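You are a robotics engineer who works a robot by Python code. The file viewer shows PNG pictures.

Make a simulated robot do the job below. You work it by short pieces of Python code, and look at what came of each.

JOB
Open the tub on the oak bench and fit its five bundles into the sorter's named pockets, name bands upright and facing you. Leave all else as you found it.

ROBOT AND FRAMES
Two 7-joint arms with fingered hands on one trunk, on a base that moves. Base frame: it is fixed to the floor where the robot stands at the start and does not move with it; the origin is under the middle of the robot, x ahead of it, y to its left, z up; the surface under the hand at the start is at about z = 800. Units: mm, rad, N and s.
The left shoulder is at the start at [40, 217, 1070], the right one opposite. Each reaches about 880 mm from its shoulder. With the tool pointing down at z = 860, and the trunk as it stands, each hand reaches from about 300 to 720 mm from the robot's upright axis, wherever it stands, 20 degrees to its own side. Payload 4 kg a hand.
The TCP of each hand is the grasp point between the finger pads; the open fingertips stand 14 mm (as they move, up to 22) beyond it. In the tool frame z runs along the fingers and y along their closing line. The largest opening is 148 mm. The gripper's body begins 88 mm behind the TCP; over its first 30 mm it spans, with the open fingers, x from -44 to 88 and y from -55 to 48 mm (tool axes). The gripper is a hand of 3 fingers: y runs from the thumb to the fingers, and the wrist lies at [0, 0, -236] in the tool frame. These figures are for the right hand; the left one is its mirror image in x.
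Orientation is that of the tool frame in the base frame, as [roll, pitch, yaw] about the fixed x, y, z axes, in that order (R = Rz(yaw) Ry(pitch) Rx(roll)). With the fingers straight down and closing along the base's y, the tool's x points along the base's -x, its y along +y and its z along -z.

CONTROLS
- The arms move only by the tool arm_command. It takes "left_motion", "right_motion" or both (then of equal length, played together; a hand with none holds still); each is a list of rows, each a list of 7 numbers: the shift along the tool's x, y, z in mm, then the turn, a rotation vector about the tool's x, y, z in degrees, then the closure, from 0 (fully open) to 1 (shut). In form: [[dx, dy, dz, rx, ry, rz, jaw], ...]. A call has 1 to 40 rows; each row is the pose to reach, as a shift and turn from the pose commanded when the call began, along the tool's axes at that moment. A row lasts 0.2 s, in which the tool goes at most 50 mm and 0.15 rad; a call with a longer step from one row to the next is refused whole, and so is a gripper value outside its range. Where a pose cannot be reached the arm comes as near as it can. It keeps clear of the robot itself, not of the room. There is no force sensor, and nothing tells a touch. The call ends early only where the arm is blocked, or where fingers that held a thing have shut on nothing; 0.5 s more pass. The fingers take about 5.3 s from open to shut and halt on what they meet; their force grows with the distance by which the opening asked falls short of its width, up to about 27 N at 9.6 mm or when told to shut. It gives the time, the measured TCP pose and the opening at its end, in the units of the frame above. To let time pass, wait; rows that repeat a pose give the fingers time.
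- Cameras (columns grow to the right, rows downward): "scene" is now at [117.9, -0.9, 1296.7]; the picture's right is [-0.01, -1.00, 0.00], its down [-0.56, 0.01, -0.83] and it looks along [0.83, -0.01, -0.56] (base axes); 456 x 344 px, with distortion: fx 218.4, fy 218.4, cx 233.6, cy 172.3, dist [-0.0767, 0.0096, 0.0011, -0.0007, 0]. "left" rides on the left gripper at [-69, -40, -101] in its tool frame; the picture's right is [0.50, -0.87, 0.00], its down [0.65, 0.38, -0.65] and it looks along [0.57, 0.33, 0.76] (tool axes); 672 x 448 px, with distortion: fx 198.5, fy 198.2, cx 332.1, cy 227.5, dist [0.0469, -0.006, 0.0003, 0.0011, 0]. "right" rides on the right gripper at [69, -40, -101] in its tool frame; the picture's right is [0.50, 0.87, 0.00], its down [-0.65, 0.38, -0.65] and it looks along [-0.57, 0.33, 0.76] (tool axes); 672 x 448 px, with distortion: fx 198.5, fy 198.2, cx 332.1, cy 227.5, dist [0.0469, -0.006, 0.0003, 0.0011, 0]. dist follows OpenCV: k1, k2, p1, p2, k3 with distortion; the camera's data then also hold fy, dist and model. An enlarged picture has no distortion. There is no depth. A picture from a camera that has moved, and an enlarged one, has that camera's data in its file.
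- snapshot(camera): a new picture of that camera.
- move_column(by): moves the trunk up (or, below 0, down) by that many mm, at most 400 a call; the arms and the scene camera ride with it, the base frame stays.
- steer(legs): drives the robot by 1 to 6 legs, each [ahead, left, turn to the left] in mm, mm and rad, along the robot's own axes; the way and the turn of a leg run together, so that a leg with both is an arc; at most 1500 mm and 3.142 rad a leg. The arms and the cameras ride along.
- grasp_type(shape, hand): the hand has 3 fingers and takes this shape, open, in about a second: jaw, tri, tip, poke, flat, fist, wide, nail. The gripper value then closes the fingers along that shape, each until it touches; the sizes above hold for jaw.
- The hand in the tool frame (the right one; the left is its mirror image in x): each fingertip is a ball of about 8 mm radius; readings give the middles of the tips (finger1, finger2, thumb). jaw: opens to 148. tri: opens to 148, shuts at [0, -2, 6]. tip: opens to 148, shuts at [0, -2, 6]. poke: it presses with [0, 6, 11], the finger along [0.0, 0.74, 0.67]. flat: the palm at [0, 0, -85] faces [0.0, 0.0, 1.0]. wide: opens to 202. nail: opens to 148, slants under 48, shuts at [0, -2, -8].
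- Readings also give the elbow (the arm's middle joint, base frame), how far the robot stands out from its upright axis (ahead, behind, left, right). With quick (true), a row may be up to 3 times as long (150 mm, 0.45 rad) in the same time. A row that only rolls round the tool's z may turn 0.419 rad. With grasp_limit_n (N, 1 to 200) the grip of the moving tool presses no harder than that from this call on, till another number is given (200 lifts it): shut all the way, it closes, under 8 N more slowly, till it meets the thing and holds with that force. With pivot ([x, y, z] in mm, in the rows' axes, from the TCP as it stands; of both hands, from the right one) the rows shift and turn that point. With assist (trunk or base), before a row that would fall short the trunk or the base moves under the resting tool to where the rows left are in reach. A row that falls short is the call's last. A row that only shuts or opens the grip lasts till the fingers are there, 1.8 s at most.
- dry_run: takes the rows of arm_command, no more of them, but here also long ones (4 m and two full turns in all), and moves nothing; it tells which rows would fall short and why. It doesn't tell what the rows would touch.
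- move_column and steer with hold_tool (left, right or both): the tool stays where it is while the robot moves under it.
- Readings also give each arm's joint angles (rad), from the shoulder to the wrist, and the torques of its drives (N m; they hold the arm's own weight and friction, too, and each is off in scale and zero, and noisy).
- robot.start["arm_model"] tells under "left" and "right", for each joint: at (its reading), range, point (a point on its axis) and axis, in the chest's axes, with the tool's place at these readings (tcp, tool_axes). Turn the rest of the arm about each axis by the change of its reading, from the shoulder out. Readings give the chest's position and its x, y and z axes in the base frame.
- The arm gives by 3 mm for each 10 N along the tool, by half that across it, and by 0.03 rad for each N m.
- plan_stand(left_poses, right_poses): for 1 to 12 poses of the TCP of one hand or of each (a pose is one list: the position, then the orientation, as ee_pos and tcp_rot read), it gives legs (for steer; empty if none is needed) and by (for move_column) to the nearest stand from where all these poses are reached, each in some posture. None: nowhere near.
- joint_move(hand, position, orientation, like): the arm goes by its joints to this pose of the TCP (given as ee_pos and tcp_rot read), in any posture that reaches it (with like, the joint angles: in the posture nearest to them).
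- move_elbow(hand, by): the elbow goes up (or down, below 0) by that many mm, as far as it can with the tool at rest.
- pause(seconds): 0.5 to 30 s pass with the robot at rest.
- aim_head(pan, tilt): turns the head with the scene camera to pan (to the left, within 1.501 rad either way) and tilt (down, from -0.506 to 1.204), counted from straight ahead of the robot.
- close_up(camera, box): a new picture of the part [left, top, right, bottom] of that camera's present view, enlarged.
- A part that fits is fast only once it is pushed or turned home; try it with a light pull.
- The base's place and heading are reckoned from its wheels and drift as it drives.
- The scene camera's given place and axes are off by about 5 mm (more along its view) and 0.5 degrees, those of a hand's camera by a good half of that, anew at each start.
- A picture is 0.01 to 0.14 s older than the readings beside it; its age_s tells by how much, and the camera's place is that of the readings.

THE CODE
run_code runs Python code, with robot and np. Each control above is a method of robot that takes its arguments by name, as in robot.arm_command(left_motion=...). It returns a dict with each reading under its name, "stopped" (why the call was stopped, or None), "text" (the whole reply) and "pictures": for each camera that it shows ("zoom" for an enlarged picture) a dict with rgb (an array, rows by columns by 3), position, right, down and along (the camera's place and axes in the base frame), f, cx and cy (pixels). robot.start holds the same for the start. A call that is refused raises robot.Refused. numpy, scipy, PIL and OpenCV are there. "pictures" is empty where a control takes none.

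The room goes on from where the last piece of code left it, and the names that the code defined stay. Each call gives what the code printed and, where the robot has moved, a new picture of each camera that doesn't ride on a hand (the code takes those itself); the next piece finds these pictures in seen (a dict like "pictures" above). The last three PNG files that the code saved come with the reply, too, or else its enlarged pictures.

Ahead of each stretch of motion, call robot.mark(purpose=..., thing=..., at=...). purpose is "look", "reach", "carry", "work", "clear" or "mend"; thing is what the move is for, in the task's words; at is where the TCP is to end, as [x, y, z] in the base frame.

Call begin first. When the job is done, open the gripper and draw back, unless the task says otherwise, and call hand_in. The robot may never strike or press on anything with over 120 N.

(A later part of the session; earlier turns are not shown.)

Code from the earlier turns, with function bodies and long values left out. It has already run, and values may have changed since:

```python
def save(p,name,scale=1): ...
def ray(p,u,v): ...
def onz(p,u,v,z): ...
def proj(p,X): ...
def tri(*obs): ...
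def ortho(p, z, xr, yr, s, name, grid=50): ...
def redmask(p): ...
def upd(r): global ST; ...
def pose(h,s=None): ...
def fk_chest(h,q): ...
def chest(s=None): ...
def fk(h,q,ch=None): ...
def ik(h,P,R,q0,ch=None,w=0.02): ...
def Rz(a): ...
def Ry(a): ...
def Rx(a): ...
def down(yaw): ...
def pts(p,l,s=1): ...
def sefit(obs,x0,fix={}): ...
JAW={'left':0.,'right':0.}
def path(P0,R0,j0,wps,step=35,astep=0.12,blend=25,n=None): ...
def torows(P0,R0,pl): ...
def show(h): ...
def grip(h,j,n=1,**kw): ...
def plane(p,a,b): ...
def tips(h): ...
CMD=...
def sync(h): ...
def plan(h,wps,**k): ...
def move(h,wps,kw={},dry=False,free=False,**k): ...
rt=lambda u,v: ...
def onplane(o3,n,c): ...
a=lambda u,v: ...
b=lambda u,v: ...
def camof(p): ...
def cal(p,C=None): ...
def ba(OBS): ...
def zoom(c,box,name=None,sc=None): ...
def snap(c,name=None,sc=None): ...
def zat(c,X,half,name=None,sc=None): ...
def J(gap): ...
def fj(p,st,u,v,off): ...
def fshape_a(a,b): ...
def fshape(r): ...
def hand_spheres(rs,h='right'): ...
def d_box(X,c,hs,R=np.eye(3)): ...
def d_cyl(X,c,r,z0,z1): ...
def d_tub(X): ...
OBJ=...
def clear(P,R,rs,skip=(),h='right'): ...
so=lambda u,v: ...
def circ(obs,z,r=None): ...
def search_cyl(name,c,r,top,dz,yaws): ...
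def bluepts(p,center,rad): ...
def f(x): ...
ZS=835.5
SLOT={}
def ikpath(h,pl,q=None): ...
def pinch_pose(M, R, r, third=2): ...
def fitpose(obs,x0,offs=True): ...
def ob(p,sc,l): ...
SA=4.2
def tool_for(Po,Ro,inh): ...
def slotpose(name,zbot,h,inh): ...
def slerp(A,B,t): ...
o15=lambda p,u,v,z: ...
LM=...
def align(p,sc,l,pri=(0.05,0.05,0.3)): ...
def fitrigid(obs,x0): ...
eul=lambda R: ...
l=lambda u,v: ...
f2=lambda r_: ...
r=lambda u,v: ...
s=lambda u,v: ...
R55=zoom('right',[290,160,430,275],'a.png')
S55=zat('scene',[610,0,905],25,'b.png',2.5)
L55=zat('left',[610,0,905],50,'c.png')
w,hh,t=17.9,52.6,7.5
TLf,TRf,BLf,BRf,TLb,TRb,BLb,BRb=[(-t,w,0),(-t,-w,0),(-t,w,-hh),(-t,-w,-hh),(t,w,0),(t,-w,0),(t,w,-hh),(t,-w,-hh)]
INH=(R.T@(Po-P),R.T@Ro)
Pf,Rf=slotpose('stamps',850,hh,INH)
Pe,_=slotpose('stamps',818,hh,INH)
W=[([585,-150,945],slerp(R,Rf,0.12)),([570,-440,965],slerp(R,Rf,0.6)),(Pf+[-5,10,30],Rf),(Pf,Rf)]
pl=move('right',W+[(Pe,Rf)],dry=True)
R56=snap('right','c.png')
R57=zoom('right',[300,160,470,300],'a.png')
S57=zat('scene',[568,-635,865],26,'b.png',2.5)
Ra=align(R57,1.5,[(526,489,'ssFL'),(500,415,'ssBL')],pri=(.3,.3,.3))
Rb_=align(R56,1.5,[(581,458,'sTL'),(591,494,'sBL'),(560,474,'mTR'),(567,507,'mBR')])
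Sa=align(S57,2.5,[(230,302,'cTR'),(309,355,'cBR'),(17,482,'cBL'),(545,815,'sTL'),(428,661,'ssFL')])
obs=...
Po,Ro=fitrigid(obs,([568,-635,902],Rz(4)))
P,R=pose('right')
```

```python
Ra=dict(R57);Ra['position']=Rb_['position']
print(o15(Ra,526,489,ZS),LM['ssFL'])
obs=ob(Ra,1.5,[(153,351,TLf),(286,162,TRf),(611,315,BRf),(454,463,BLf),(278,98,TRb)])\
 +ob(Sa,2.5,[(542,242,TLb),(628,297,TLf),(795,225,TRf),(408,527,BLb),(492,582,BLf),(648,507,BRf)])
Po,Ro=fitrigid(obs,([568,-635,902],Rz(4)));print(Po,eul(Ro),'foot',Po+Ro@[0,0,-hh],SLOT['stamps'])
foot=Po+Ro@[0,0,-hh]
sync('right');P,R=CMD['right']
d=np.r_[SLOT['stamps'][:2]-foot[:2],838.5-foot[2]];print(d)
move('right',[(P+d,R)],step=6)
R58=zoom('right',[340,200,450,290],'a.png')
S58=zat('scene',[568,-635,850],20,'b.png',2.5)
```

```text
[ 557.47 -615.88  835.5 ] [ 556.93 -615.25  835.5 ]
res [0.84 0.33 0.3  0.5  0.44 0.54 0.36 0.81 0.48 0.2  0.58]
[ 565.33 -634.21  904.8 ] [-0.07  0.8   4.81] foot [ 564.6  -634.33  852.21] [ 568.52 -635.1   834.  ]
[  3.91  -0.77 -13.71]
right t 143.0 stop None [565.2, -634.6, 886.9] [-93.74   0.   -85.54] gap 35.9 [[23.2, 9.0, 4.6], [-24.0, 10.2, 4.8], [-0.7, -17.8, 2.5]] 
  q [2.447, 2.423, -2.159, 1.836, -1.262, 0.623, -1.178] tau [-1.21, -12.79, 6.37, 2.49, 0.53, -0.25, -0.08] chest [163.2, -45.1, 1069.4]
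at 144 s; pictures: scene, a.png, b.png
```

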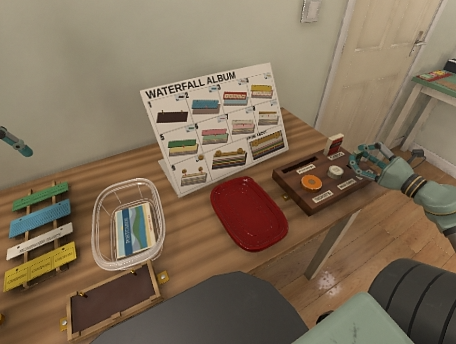

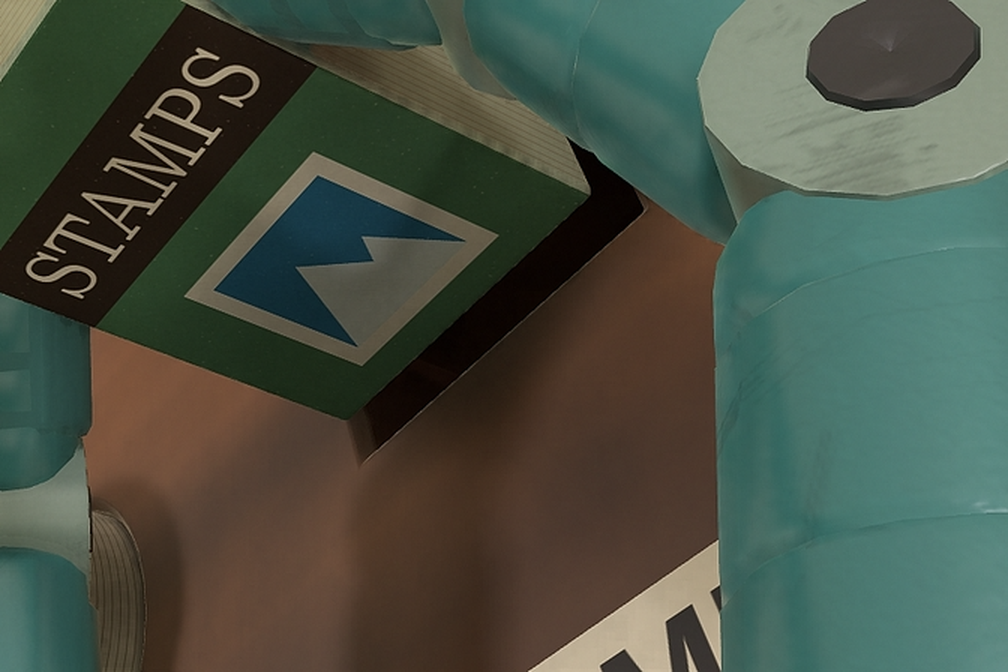

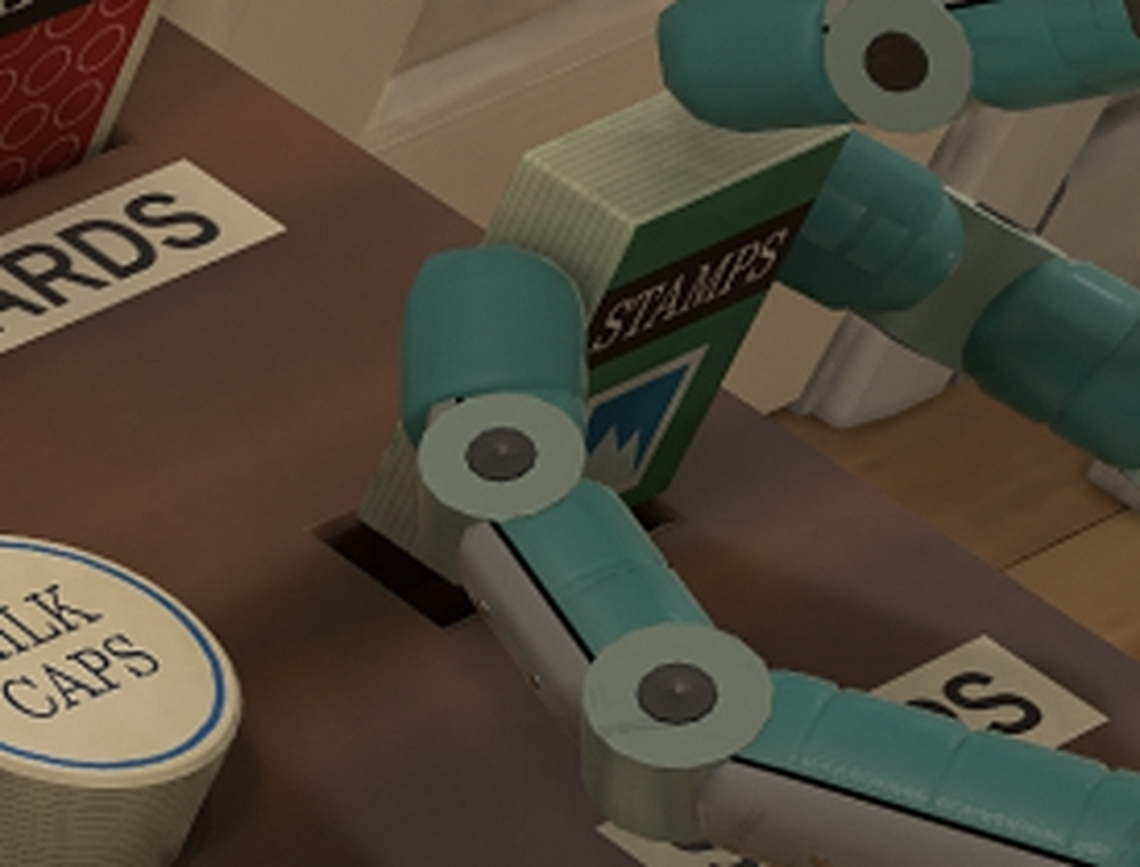

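```python
LM['ssFR']=LM['ssFL']+LM['ssBR']-LM['ssBL']
Ra=align(R58,1.5,[(361,464,'ssFL'),(648,212,'ssFR')],pri=(.05,.05,.5))
Sa=align(S58,2.5,[(186,159,'cTR'),(286,229,'cBR'),(597,829,'sTL'),(442,629,'ssFL'),(305,528,'ssBL'),(686,519,'ssFR')])
obs=ob(Ra,1.5,[(591,195,BRf),(348,421,BLf)])+ob(Sa,2.5,[(524,155,TLb),(637,226,TLf),(851,130,TRf),(356,514,BLb),(662,494,BRf)])
Po,Ro=fitrigid(obs,([568,-635,902],Rz(4)));print(Po,eul(Ro),'foot',Po+Ro@[0,0,-hh],SLOT['stamps'])
print('knuckle',onplane((Sa,678/2.5,692/2.5),[0,1,0],-635+45+5))
```

```text
shift [-2.32 -0.12  0.41] [0.32, 0.27]
shift [-1.88 -0.35  0.41] [0.45, 0.08, 0.41, 0.52, 0.26, 0.32]
res [0.37 0.32 0.24 0.2  0.16 0.58 0.39]
[ 568.94 -635.64  891.21] [0.51 0.64 4.74] foot [ 568.32 -635.22  838.62] [ 568.52 -635.1   834.  ]
knuckle [ 515.03 -585.    873.18]
at 144 s; pictures: none, as the robot has not moved
```

```python
P,R=CMD['right']
move('right',[(P+[0,0.2,-14],R)],step=4.5)
R59=zoom('right',[300,160,470,300],'a.png')
S59=zat('scene',[558,-635,850],24,'b.png',2.5)
```

```text
right t 147.2 stop None [563.7, -636.3, 872.2] [-93.74   0.   -85.54] gap 35.9 [[23.2, 9.0, 4.6], [-24.0, 10.2, 4.8], [-0.7, -17.8, 2.5]] 
  q [2.47, 2.445, -2.182, 1.813, -1.25, 0.639, -1.236] tau [-0.93, -12.15, 5.63, 2.0, 0.51, -0.16, -0.04] chest [163.3, -45.1, 1069.4]
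at 148 s; pictures: scene, a.png, b.png
```

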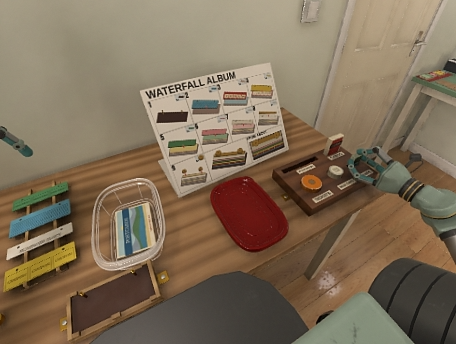

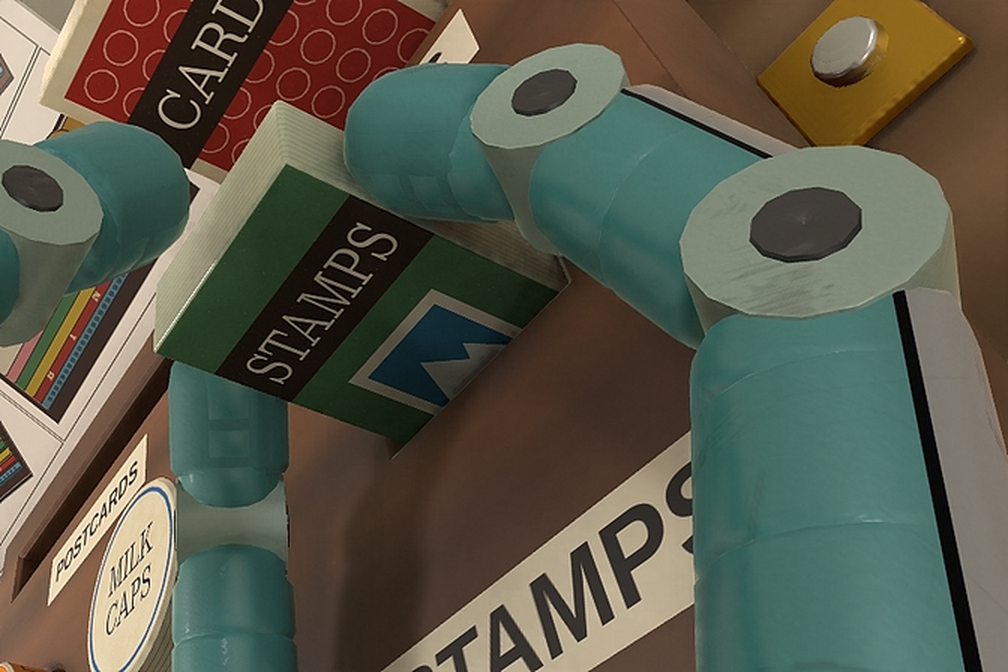

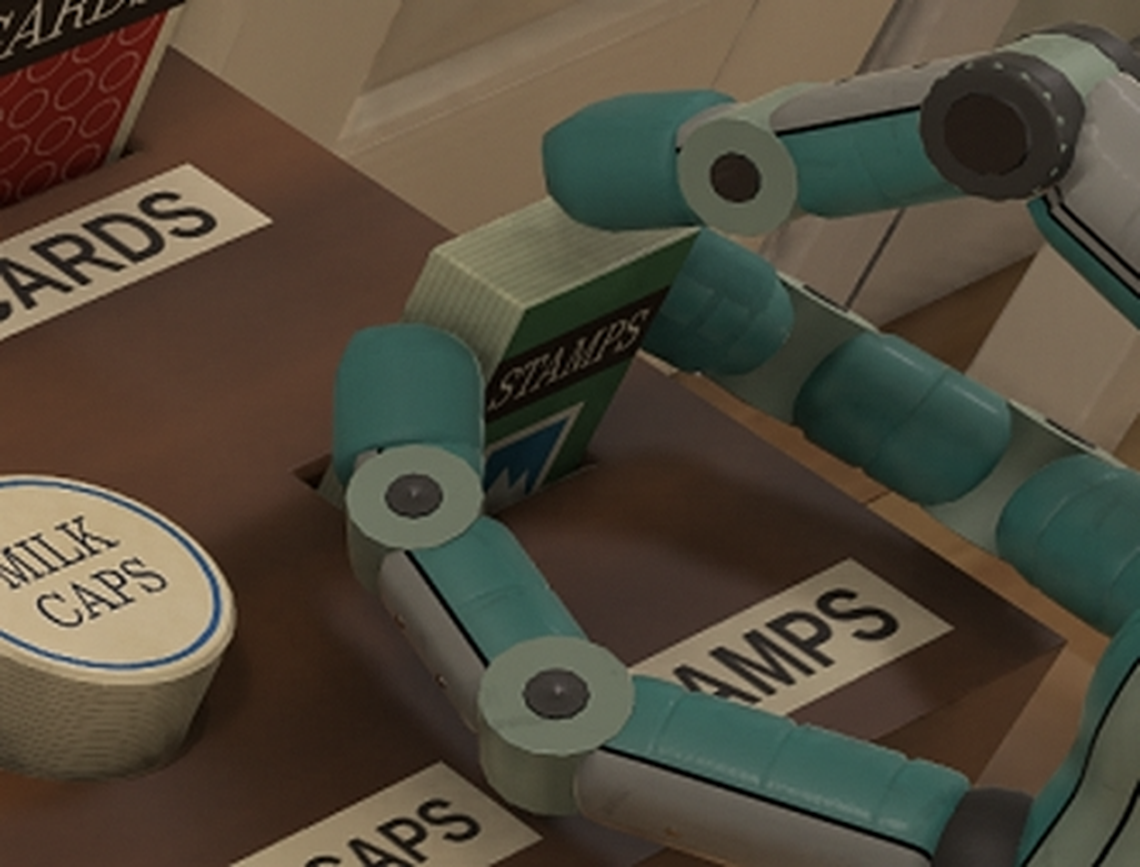

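```python
robot.mark(purpose='clear',thing="the stamps bundle",at=[545,-636,920])
P,R=CMD['right']
rows=torows(P,R,[(P+[0,0,1.2],R,J(36)),(P+[0,0,1.2],R,J(54))])
upd(robot.arm_command(right_motion=rows));CMD['right']=(P+[0,0,1.2],R);JAW['right']=J(54);show('right')
R60=zoom('right',[300,160,470,300],'a.png')
S60=zat('scene',[558,-635,850],24,'b.png',2.5)
```

```text
right t 149.1 stop None [563.7, -636.5, 872.3] [-93.74   0.   -85.54] gap 53.3 [[31.3, 17.8, 5.5], [-30.8, 17.9, 5.2], [0.0, -33.9, 6.9]] 
  q [2.47, 2.445, -2.182, 1.813, -1.251, 0.639, -1.236] tau [-1.73, -12.09, 6.18, 2.88, 0.47, -0.3, -0.02] chest [163.2, -45.0, 1069.4]
at 149 s; pictures: scene, a.png, b.png
```

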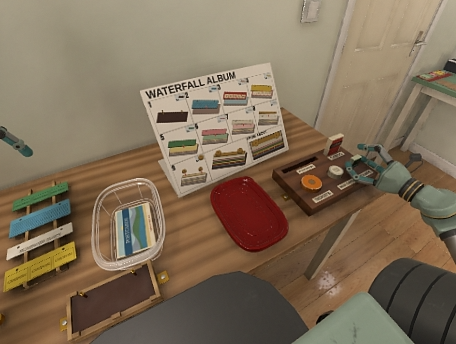

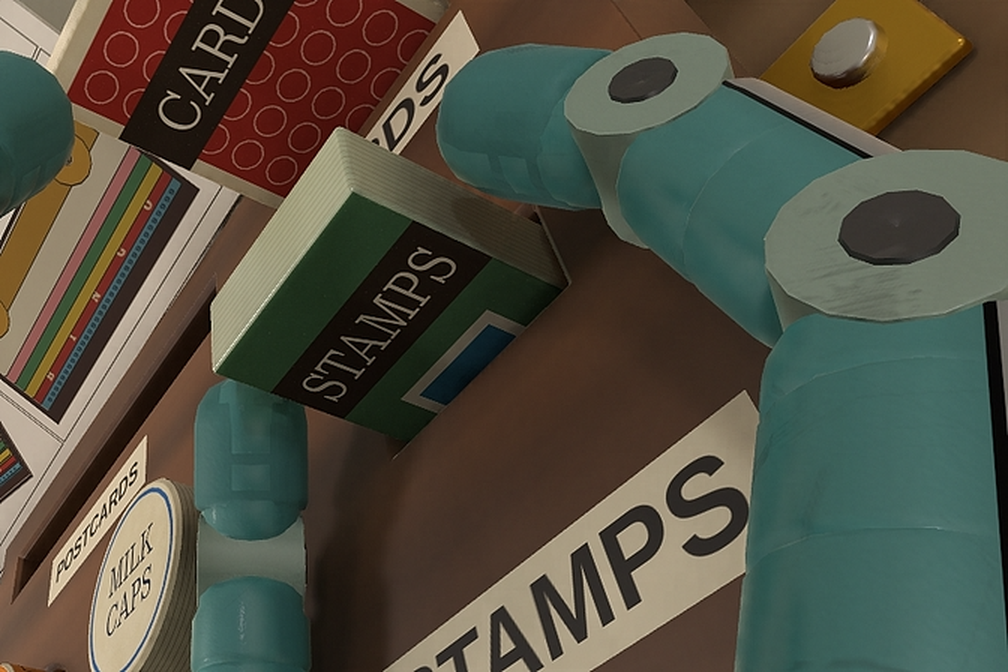

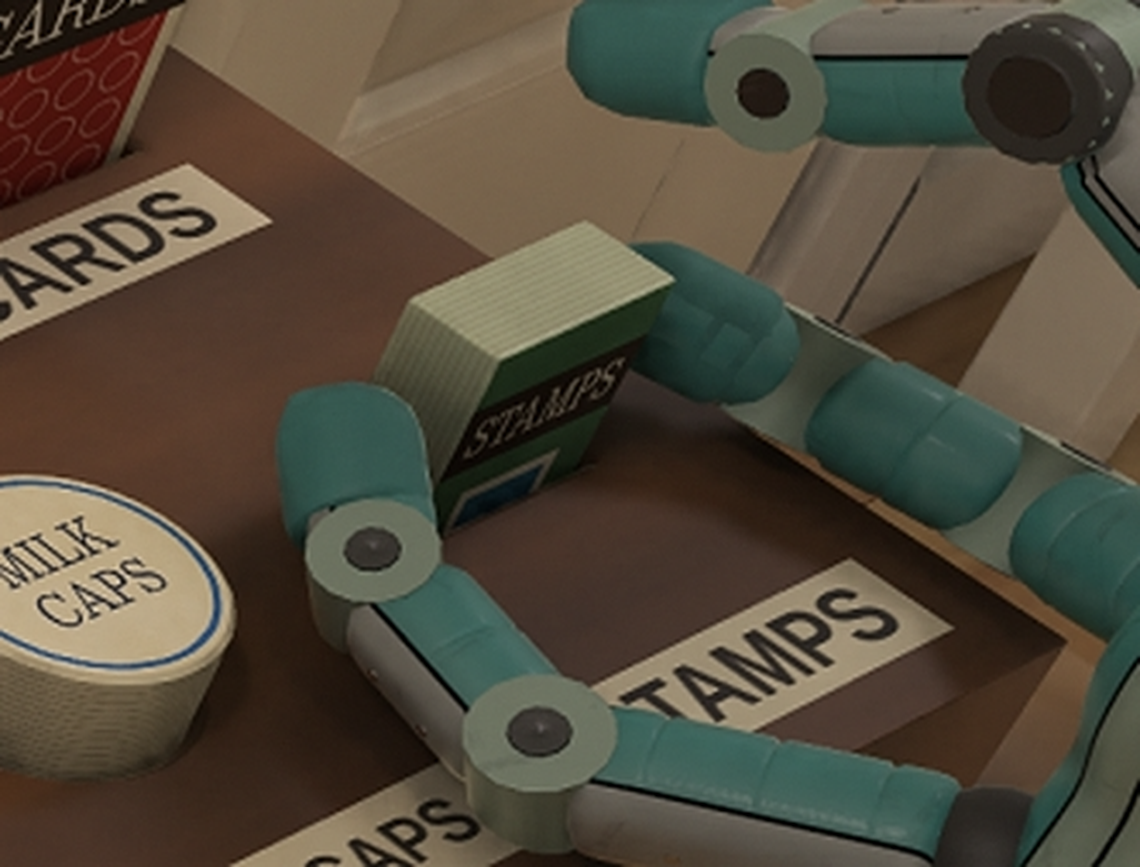

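```python
print('stamps top',tri((R60,214/1.5,372/1.5),(S60,501/2.5,361/2.5)),tri((R60,352/1.5,191/1.5),(S60,675/2.5,281/2.5)))
S61=zat('scene',[637,20,830],52,'b.png',2.5)
L61=zoom('left',[420,0,620,175],'c.png')
OBJ['stamps']=lambda X:d_box(X,[568.5,-635,841],[7.5,18,26.5],Rz(SA))
OBJ['coupon']=lambda X:d_box(X,[720,245,810],[150,85,11],Rz(4))
```

```text
stamps top (array([ 560.91, -617.54,  868.45]), [0.6, 0.6]) (array([ 563.48, -652.57,  868.45]), [0.6, 0.6])
at 149 s; pictures: b.png, c.png
```

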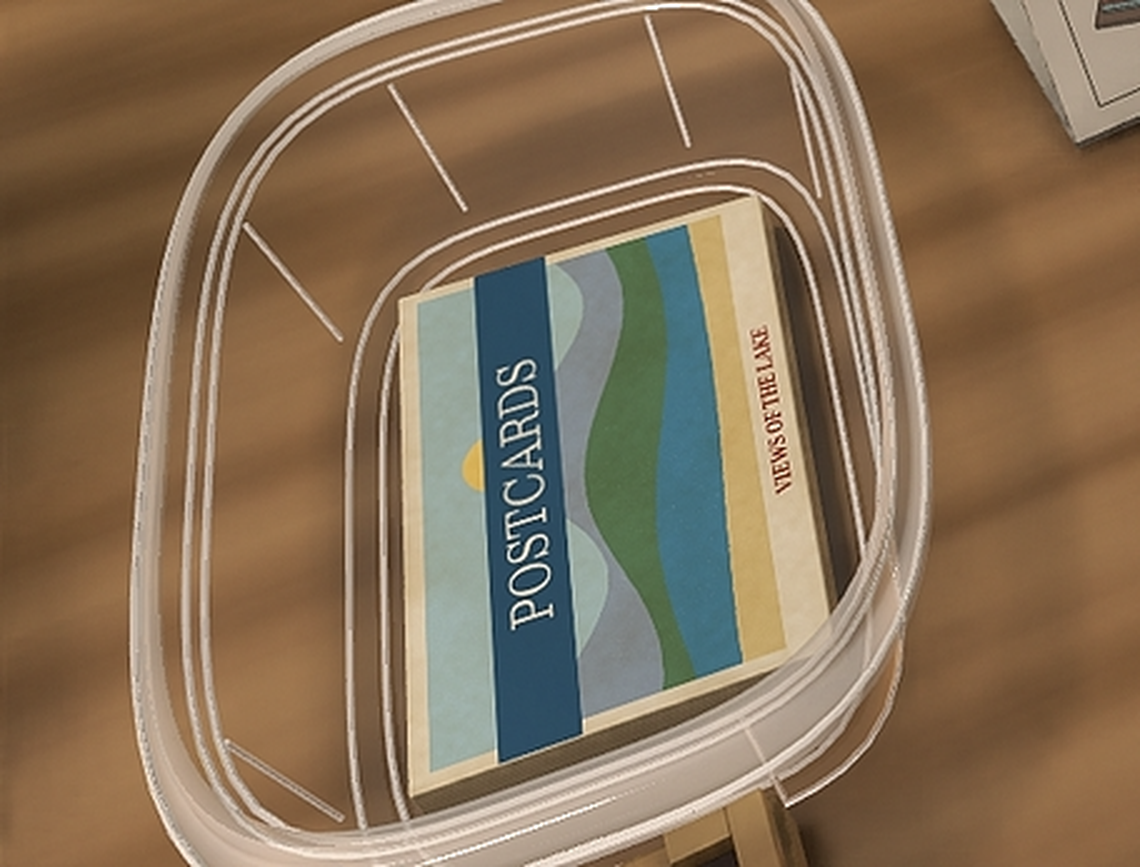

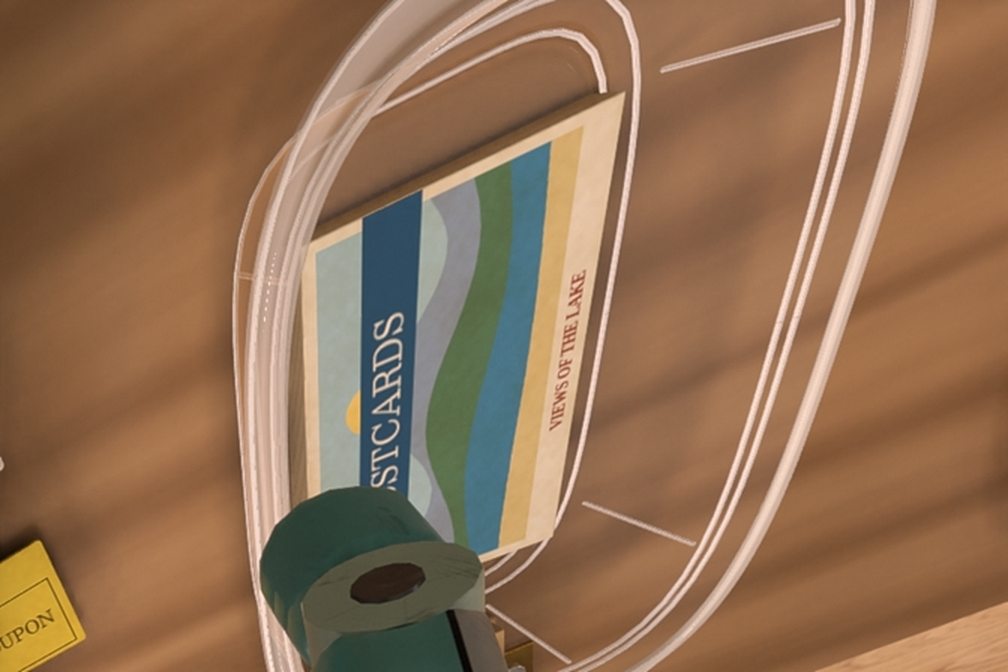

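```python
s=lambda u,v:(S61,u/2.5-.3,v/2.5-.3); l=lambda u,v:(L61,u/1.5-.2,v/1.5-.2)
pc=np.array([onz(*l(306,245),816),onz(*l(625,92),816),onz(*l(553,536),816),onz(*s(411,796),816)]);print(pc,onz(*s(399,299),816),onz(*s(756,194),816))
PCc=np.r_[pc.mean(0)[:2],809.7];dv=pc[0]+pc[1]-pc[2]-pc[3];PA=np.degrees(np.arctan2(dv[1],dv[0]));print(PCc,PA,np.linalg.norm(dv)/2)
OBJ['post']=lambda X:d_box(X,PCc,[70,44.5,6.3],Rz(PA))
RP=Rz(PA)@Rx(15)@down(180);print(RP[:,2])
MP=PCc+Rz(PA)@[0.5,26,812.7-809.7]
PP=MP-RP@[0,44.2,2];print(PP)
for rr in (94,88.4): print([min(clear(PP+[0,0,d],RP,[rr]*3)[k] for d in range(0,80,4)) for k in ('tub','post','coupon')],PP+hand_spheres([rr]*3)[[14,29,44],:3]@RP.T)
print(clear(PP+[0,0,2],RP,[88.4,88.4,72]))
P0,R0=CMD['right'];PHov=PP+[0,-5,85]
W=[(P0+[-3,0,30],R0),(P0+[0,25,70],slerp(R0,RP,0.06),J(60)),([570,-440,970],slerp(R0,RP,0.42),J(95)),([590,-150,955],slerp(R0,RP,0.88),J(130)),(PHov+[0,-20,15],RP,0),(PHov,RP,0)]
pl=move('right',W,dry=True);print([min(clear(p,r_,[8+74*(1-j)]*3).values()) for p,r_,j in pl],ikpath('right',pl))
```

```text
[[706.45  62.37 816.  ]
 [703.75 -23.64 816.  ]
 [565.91 -19.4  816.  ]
 [566.7   67.69 816.  ]] [706.74  63.96 816.  ] [703.88 -24.11 816.  ]
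[635.7   21.76 809.7 ] -1.9713681696851852 138.8781890627066
[ 0.01  0.26 -0.97]
[638.55  89.88 826.07]
[5.8, 2.7, 23.3] [[718.32  41.19 815.84]
 [555.61  46.79 815.84]
 [641.65 180.1  852.33]]
[3.0, -2.6, 18.3] [[713.6   45.02 812.96]
 [560.59  50.29 812.96]
 [641.5  175.66 847.28]]
{'tub': 5.0, 'post': -1.9, 'sorter': 425.8, 'tick': 462.0, 'milk': 566.1, 'cards': 621.1, 'stamps': 650.7, 'coupon': 11.9}
26 every row is in reach
right fingertips at the last pose, as now bent (base frame): [[671.0, 68.0, 899.0], [609.0, 70.0, 899.0], [642.0, 119.0, 912.0]]
[4.2, 18.9, 39.8, 51.2, 58.7, 68.1, 70.5, 72.8, 76.6, 85.2, 96.1, 108.9, 114.2, 116.0, 116.2, 116.9, 113.1, 98.6, 87.5, 63.7, 45.6, 38.4, 43.7, 47.4, 43.4, 38.5] (array([ 1.82,  0.12, -1.72,  1.51, -1.7 ,  1.44, -0.53]), array([0.  , 0.  , 0.13]), array([ 569.28, -246.54, 1157.02]))
at 149 s; pictures: scene
```

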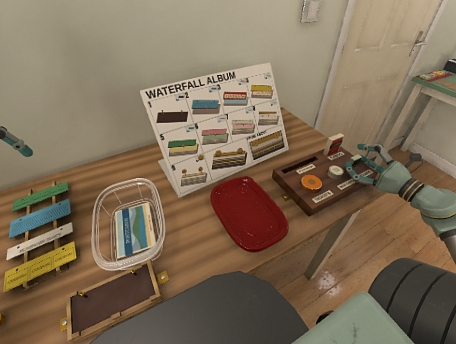

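```python
robot.mark(purpose='reach',thing="the postcards bundle",at=list(map(float,PP)))
move('right',W)
upd(robot.grasp_type(shape='wide',hand='right'));JAW['right']=0;show('right')
R62=snap('right','a.png')
S62=snap('scene','b.png')
```

```text
right t 155.5 stop None [641.9, 86.0, 910.0] [-165.18   -0.4    -2.46] gap 146.8 [[71.4, 40.9, 5.9], [-70.4, 40.5, 6.1], [0.2, -82.0, 6.0]] 
  q [1.803, 0.129, -1.67, 1.546, -1.765, 1.484, -0.492] tau [19.59, 0.8, 7.06, -1.97, -0.01, -0.25, -0.02] chest [165.9, -41.8, 1069.9]
right t 156.4 stop None [641.9, 86.0, 910.0] [-165.18   -0.4    -2.46] gap 200.1 [[93.5, 54.5, -11.0], [-93.2, 53.8, -10.0], [0.4, -109.0, -14.2]] 
  q [1.805, 0.129, -1.67, 1.546, -1.765, 1.484, -0.492] tau [20.04, 0.49, 6.76, -2.38, 0.07, -0.22, 0.01] chest [165.9, -41.8, 1069.9]
at 156 s; pictures: scene, a.png, b.png
```

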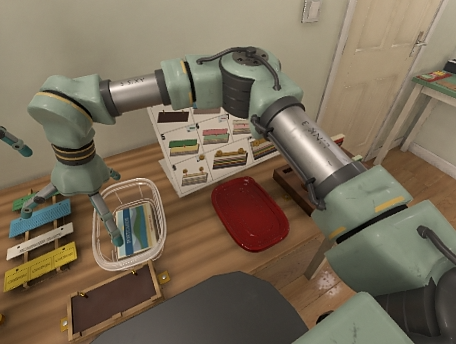

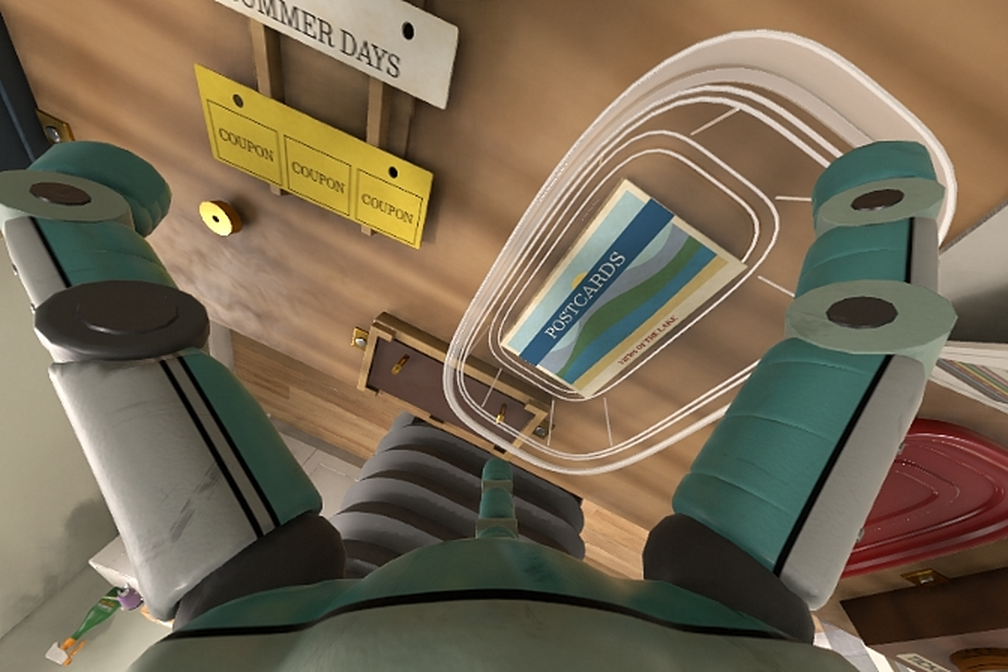

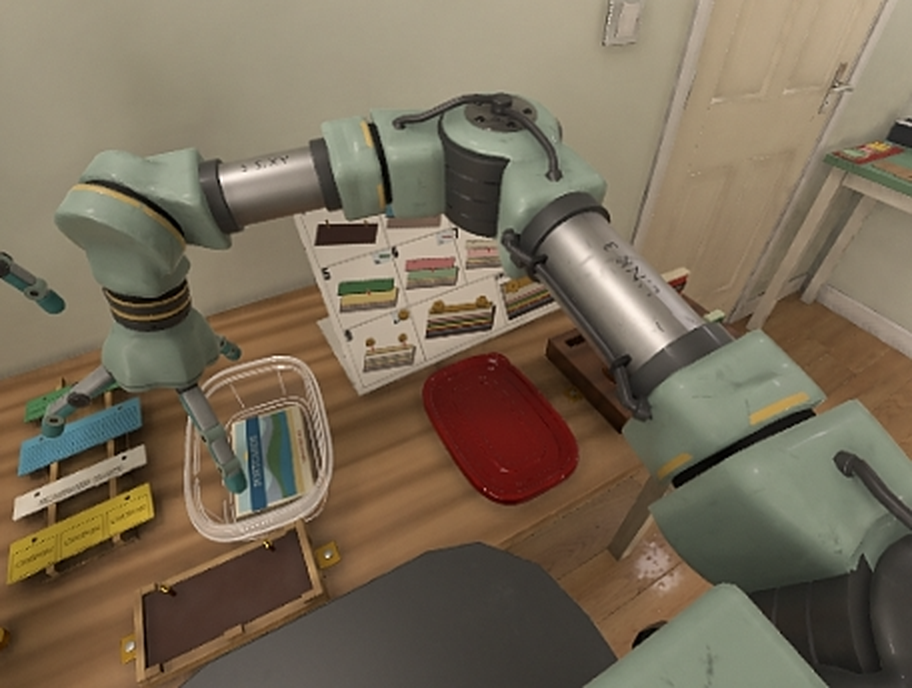

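```python
c5=np.array([o15(R62,u,v,816) for u,v in [(624,179),(747,267),(586,397),(503,345)]]);print(c5,c5.mean(0))
JW=lambda g:1-g/202
d=(c5.mean(0)-pc.mean(0))*0.5
PP=MP+d-RP@[0,44.2,0.8]
move('right',[(PP+[0,0,50],RP,JW(176)),(PP+[0,0,25],RP,JW(175)),(PP,RP)],free=True,step=10,blend=5)
print(tips('right'))
R63=snap('right','a.png')
S63=zat('scene',[637,60,830],70,'b.png',2.5)
```

```text
[[706.33  63.05 816.  ]
 [703.7  -25.74 816.  ]
 [565.8  -19.78 816.  ]
 [568.6   64.54 816.  ]] [636.11  20.52 816.  ]
right t 158.9 stop None [637.1, 87.3, 823.2] [-165.01    0.11   -1.83] gap 174.3 [[82.4, 48.1, -1.7], [-82.8, 48.7, -1.9], [-0.1, -95.1, -3.5]] 
  q [1.656, 0.124, -1.74, 1.567, -1.861, 1.361, -0.424] tau [19.66, -0.25, 6.97, -1.06, -0.01, -0.28, -0.01] chest [166.0, -41.8, 1069.9]
[[717.94  37.79 812.24]
 [552.8   42.44 812.61]
 [639.97 178.21 851.18]]
at 159 s; pictures: scene, a.png, b.png
```

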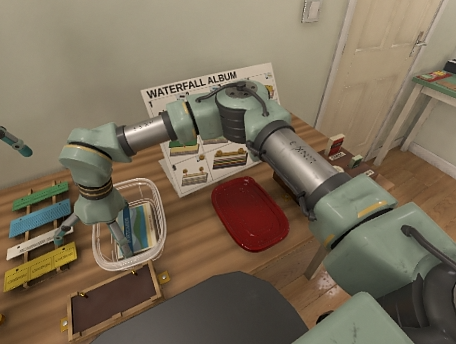

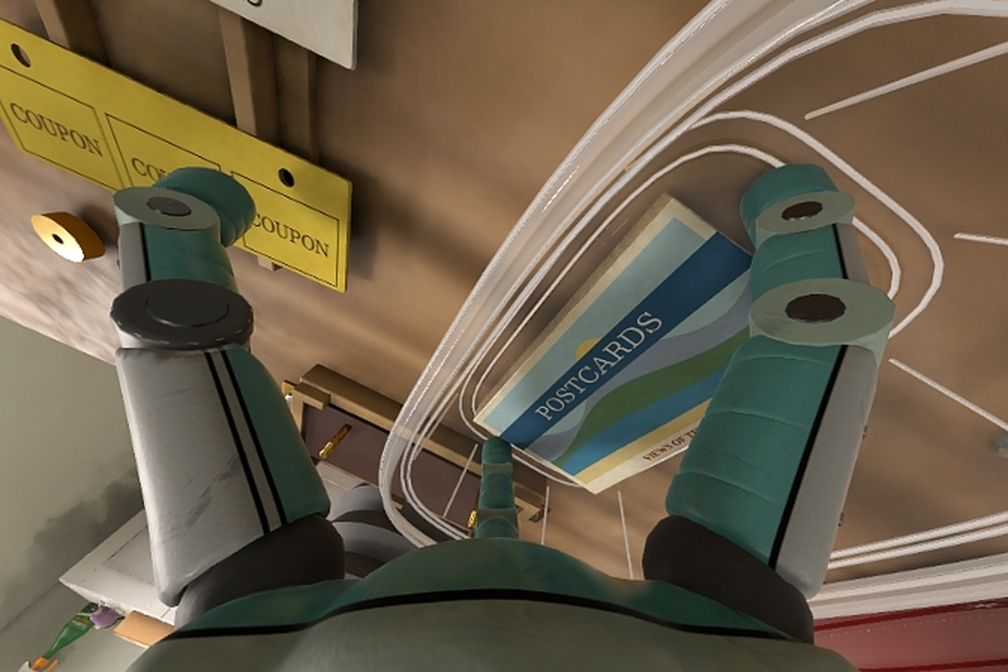

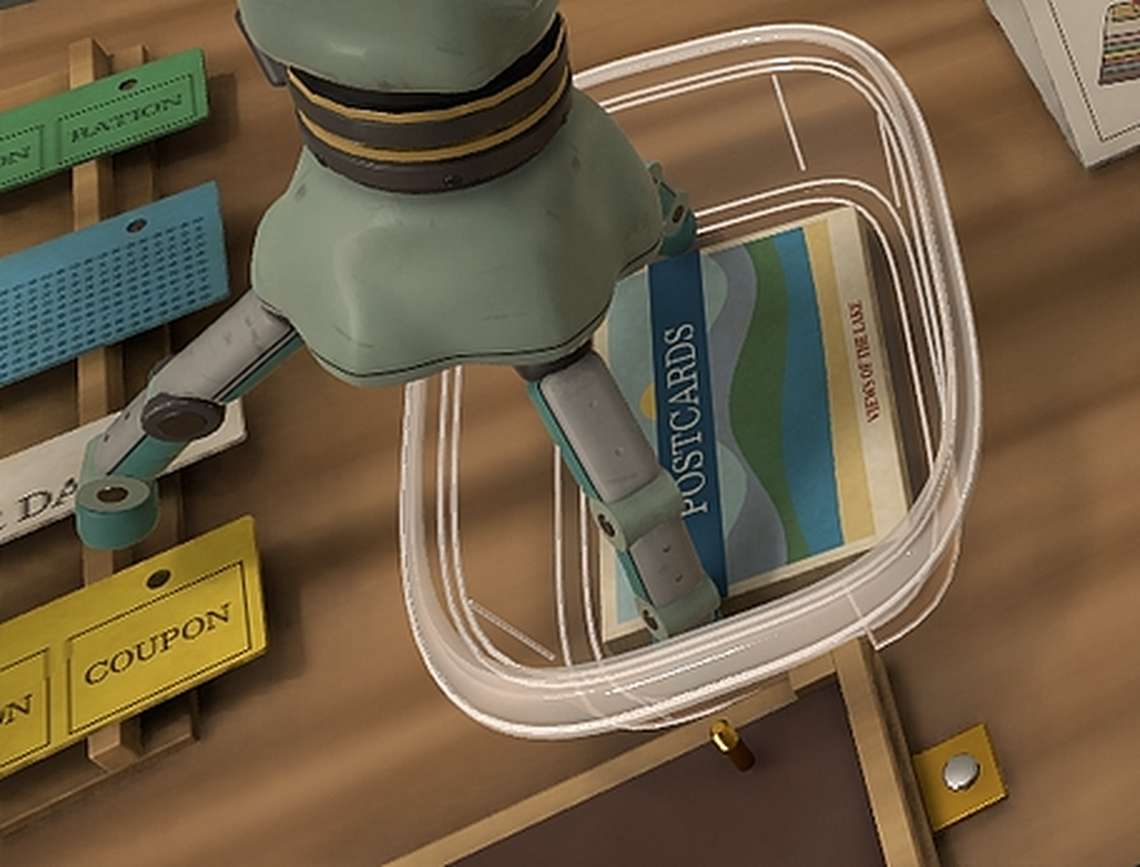

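```python
P,R=CMD['right'];P1=P+[0.5,3,1.7]
rows=torows(P,R,[(P1,R,JW(170)),(P1,R,JW(150))])
upd(robot.arm_command(right_motion=rows,grasp_limit_n=5));CMD['right']=(P1,R);JAW['right']=JW(150);show('right')
print(tips('right'))
R64=zoom('right',[290,90,570,350],'a.png')
```

```text
right t 164.2 stop None [638.2, 90.2, 826.1] [-165.13    0.11   -1.83] gap 157.1 [[75.2, 41.0, 2.9], [-77.9, 41.4, 1.0], [-0.1, -83.9, 4.5]] 
  q [1.66, 0.113, -1.738, 1.555, -1.857, 1.367, -0.431] tau [19.59, -0.19, 6.75, -1.49, 0.08, -0.35, 0.02] chest [165.7, -42.0, 1069.9]
[[712.09  48.93 812.62]
 [559.04  52.96 814.66]
 [640.77 172.4  843.29]]
at 164 s; pictures: scene, a.png
```

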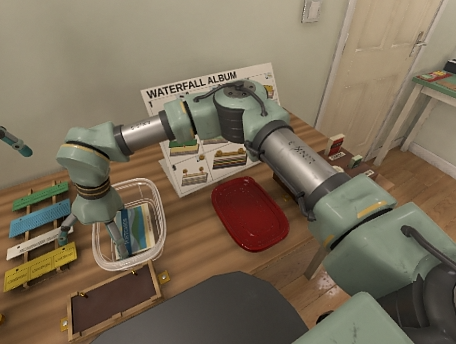

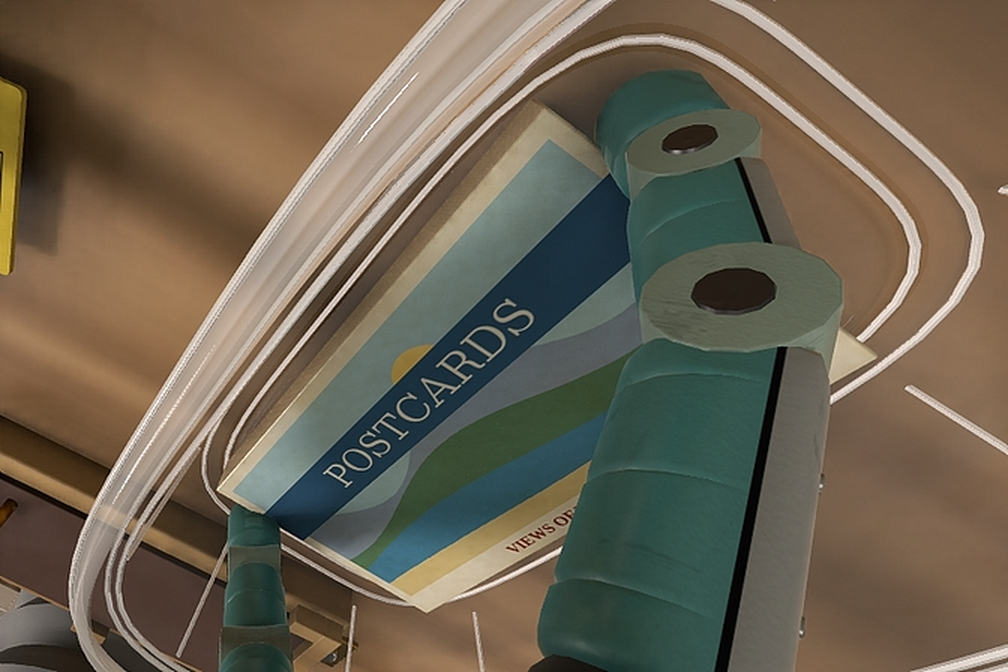

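```python
robot.mark(purpose='carry',thing="the postcards bundle",at=[680,-482,890])
P,R=CMD['right']
move('right',[(P+[0,-3,25],R)],step=4.5)
print(tips('right'))
R65=zoom('right',[290,90,570,350],'a.png')
S65=zat('scene',[630,35,830],55,'b.png',2.5)
R66=zoom('right',[300,260,370,320],'c.png')
```

```text
right t 166.6 stop None [638.4, 88.9, 851.7] [-164.9     0.11   -1.83] gap 156.2 [[75.1, 39.8, 3.7], [-77.9, 41.4, 1.0], [-0.1, -83.9, 4.5]] 
  q [1.703, 0.126, -1.716, 1.564, -1.826, 1.396, -0.449] tau [20.99, 0.52, 8.0, -1.08, 0.11, -0.12, -0.02] chest [166.0, -41.8, 1069.9]
[[712.23  49.06 837.61]
 [559.25  51.7  840.1 ]
 [640.96 171.03 869.22]]
at 168 s; pictures: scene, a.png, b.png, c.png
```

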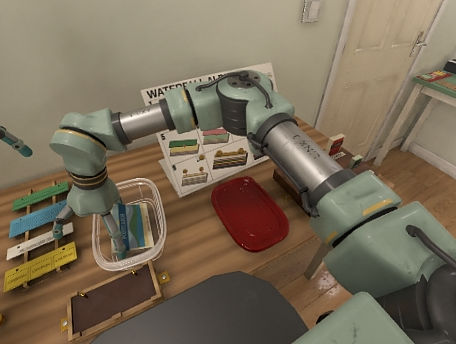

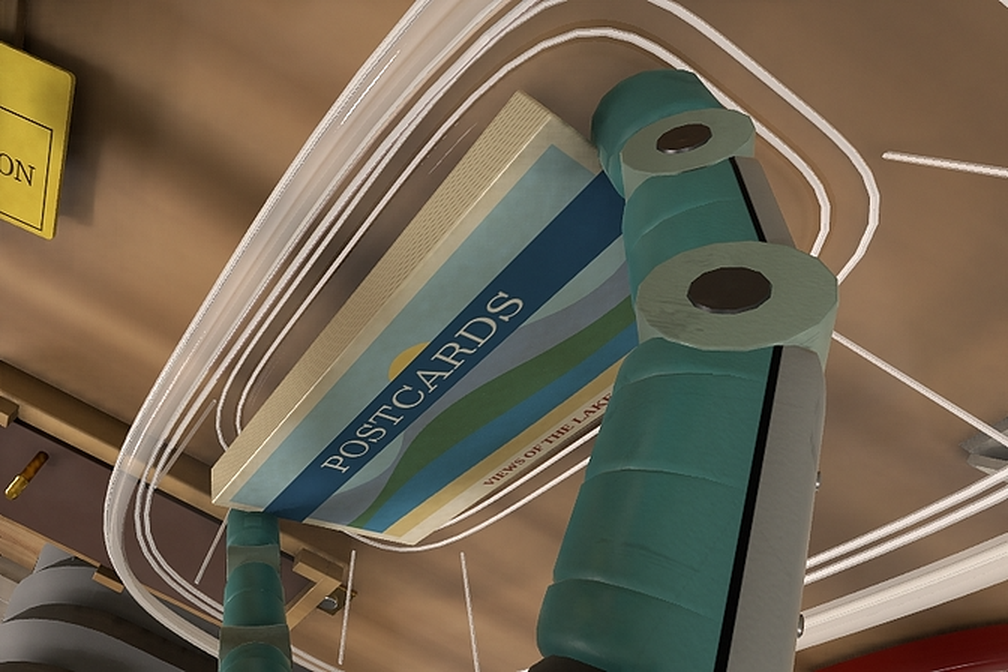

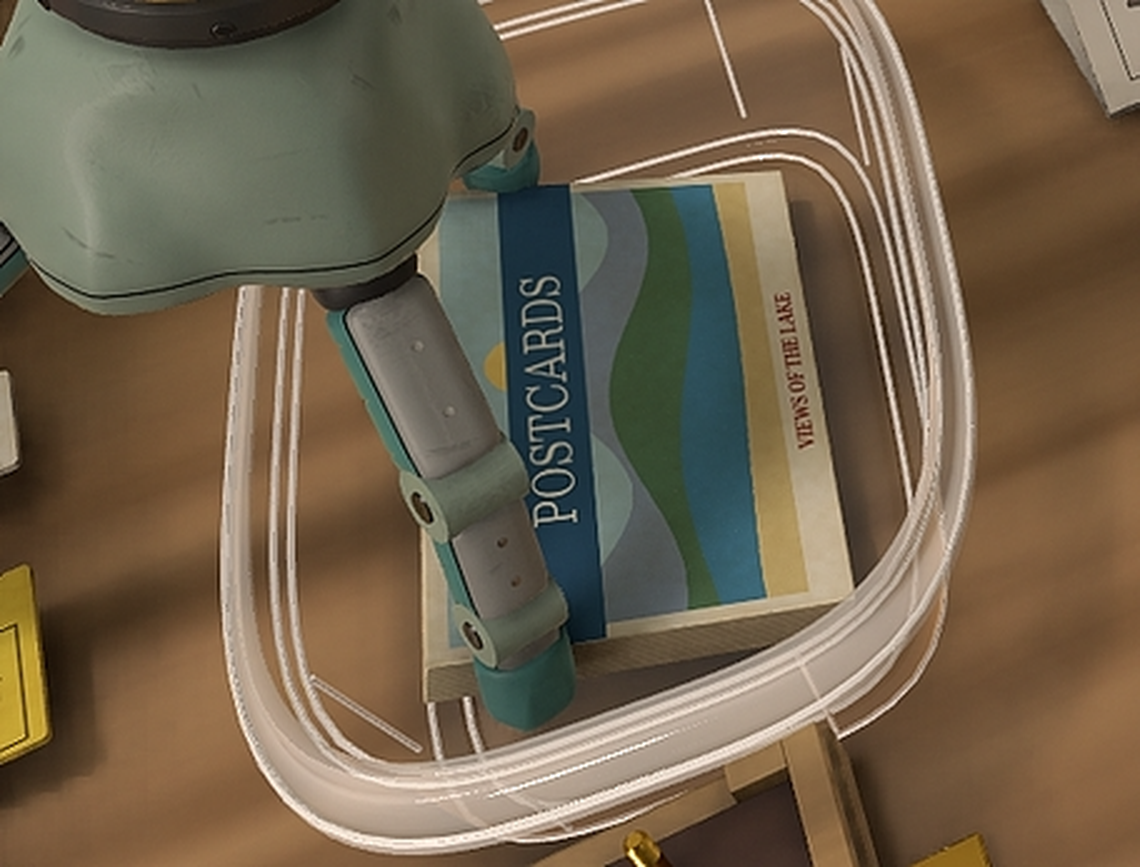

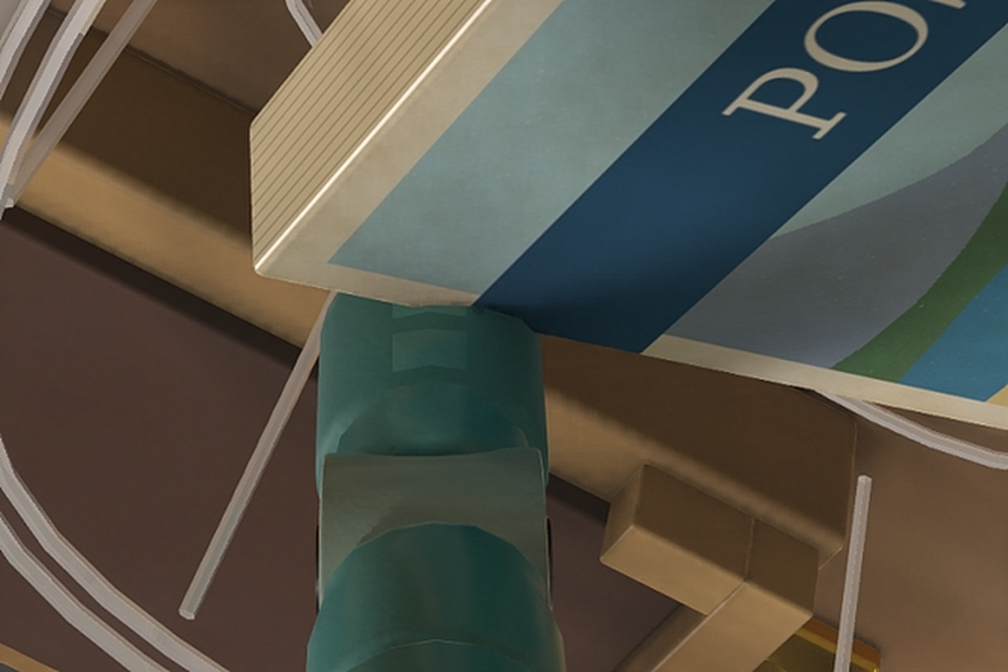

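```python
P,R=CMD['right']
arc=lambda a:np.array([0,70*(np.cos(np.radians(a))-np.cos(np.radians(31))),70*(np.sin(np.radians(a))-np.sin(np.radians(31)))])
move('right',[(P+Rz(PA)@arc(a),R) for a in (43,55,67,79)],step=8,blend=0)
print(tips('right'))
R67=zoom('right',[290,90,570,350],'a.png')
S67=zat('scene',[630,10,850],55,'b.png',2.5)
```

```text
right t 172.2 stop None [635.5, 43.6, 883.7] [-164.84    0.11   -1.78] gap 155.5 [[74.0, 40.2, 4.3], [-76.7, 41.9, 2.9], [-0.1, -83.9, 4.5]] 
  q [1.765, 0.251, -1.696, 1.682, -1.791, 1.435, -0.473] tau [19.75, 0.25, 7.25, -2.03, 0.18, -0.15, -0.08] chest [166.0, -42.1, 1069.9]
[[708.27   3.65 868.89]
 [557.58   6.31 870.1 ]
 [637.98 125.72 901.3 ]]
at 172 s; pictures: scene, a.png, b.png
```

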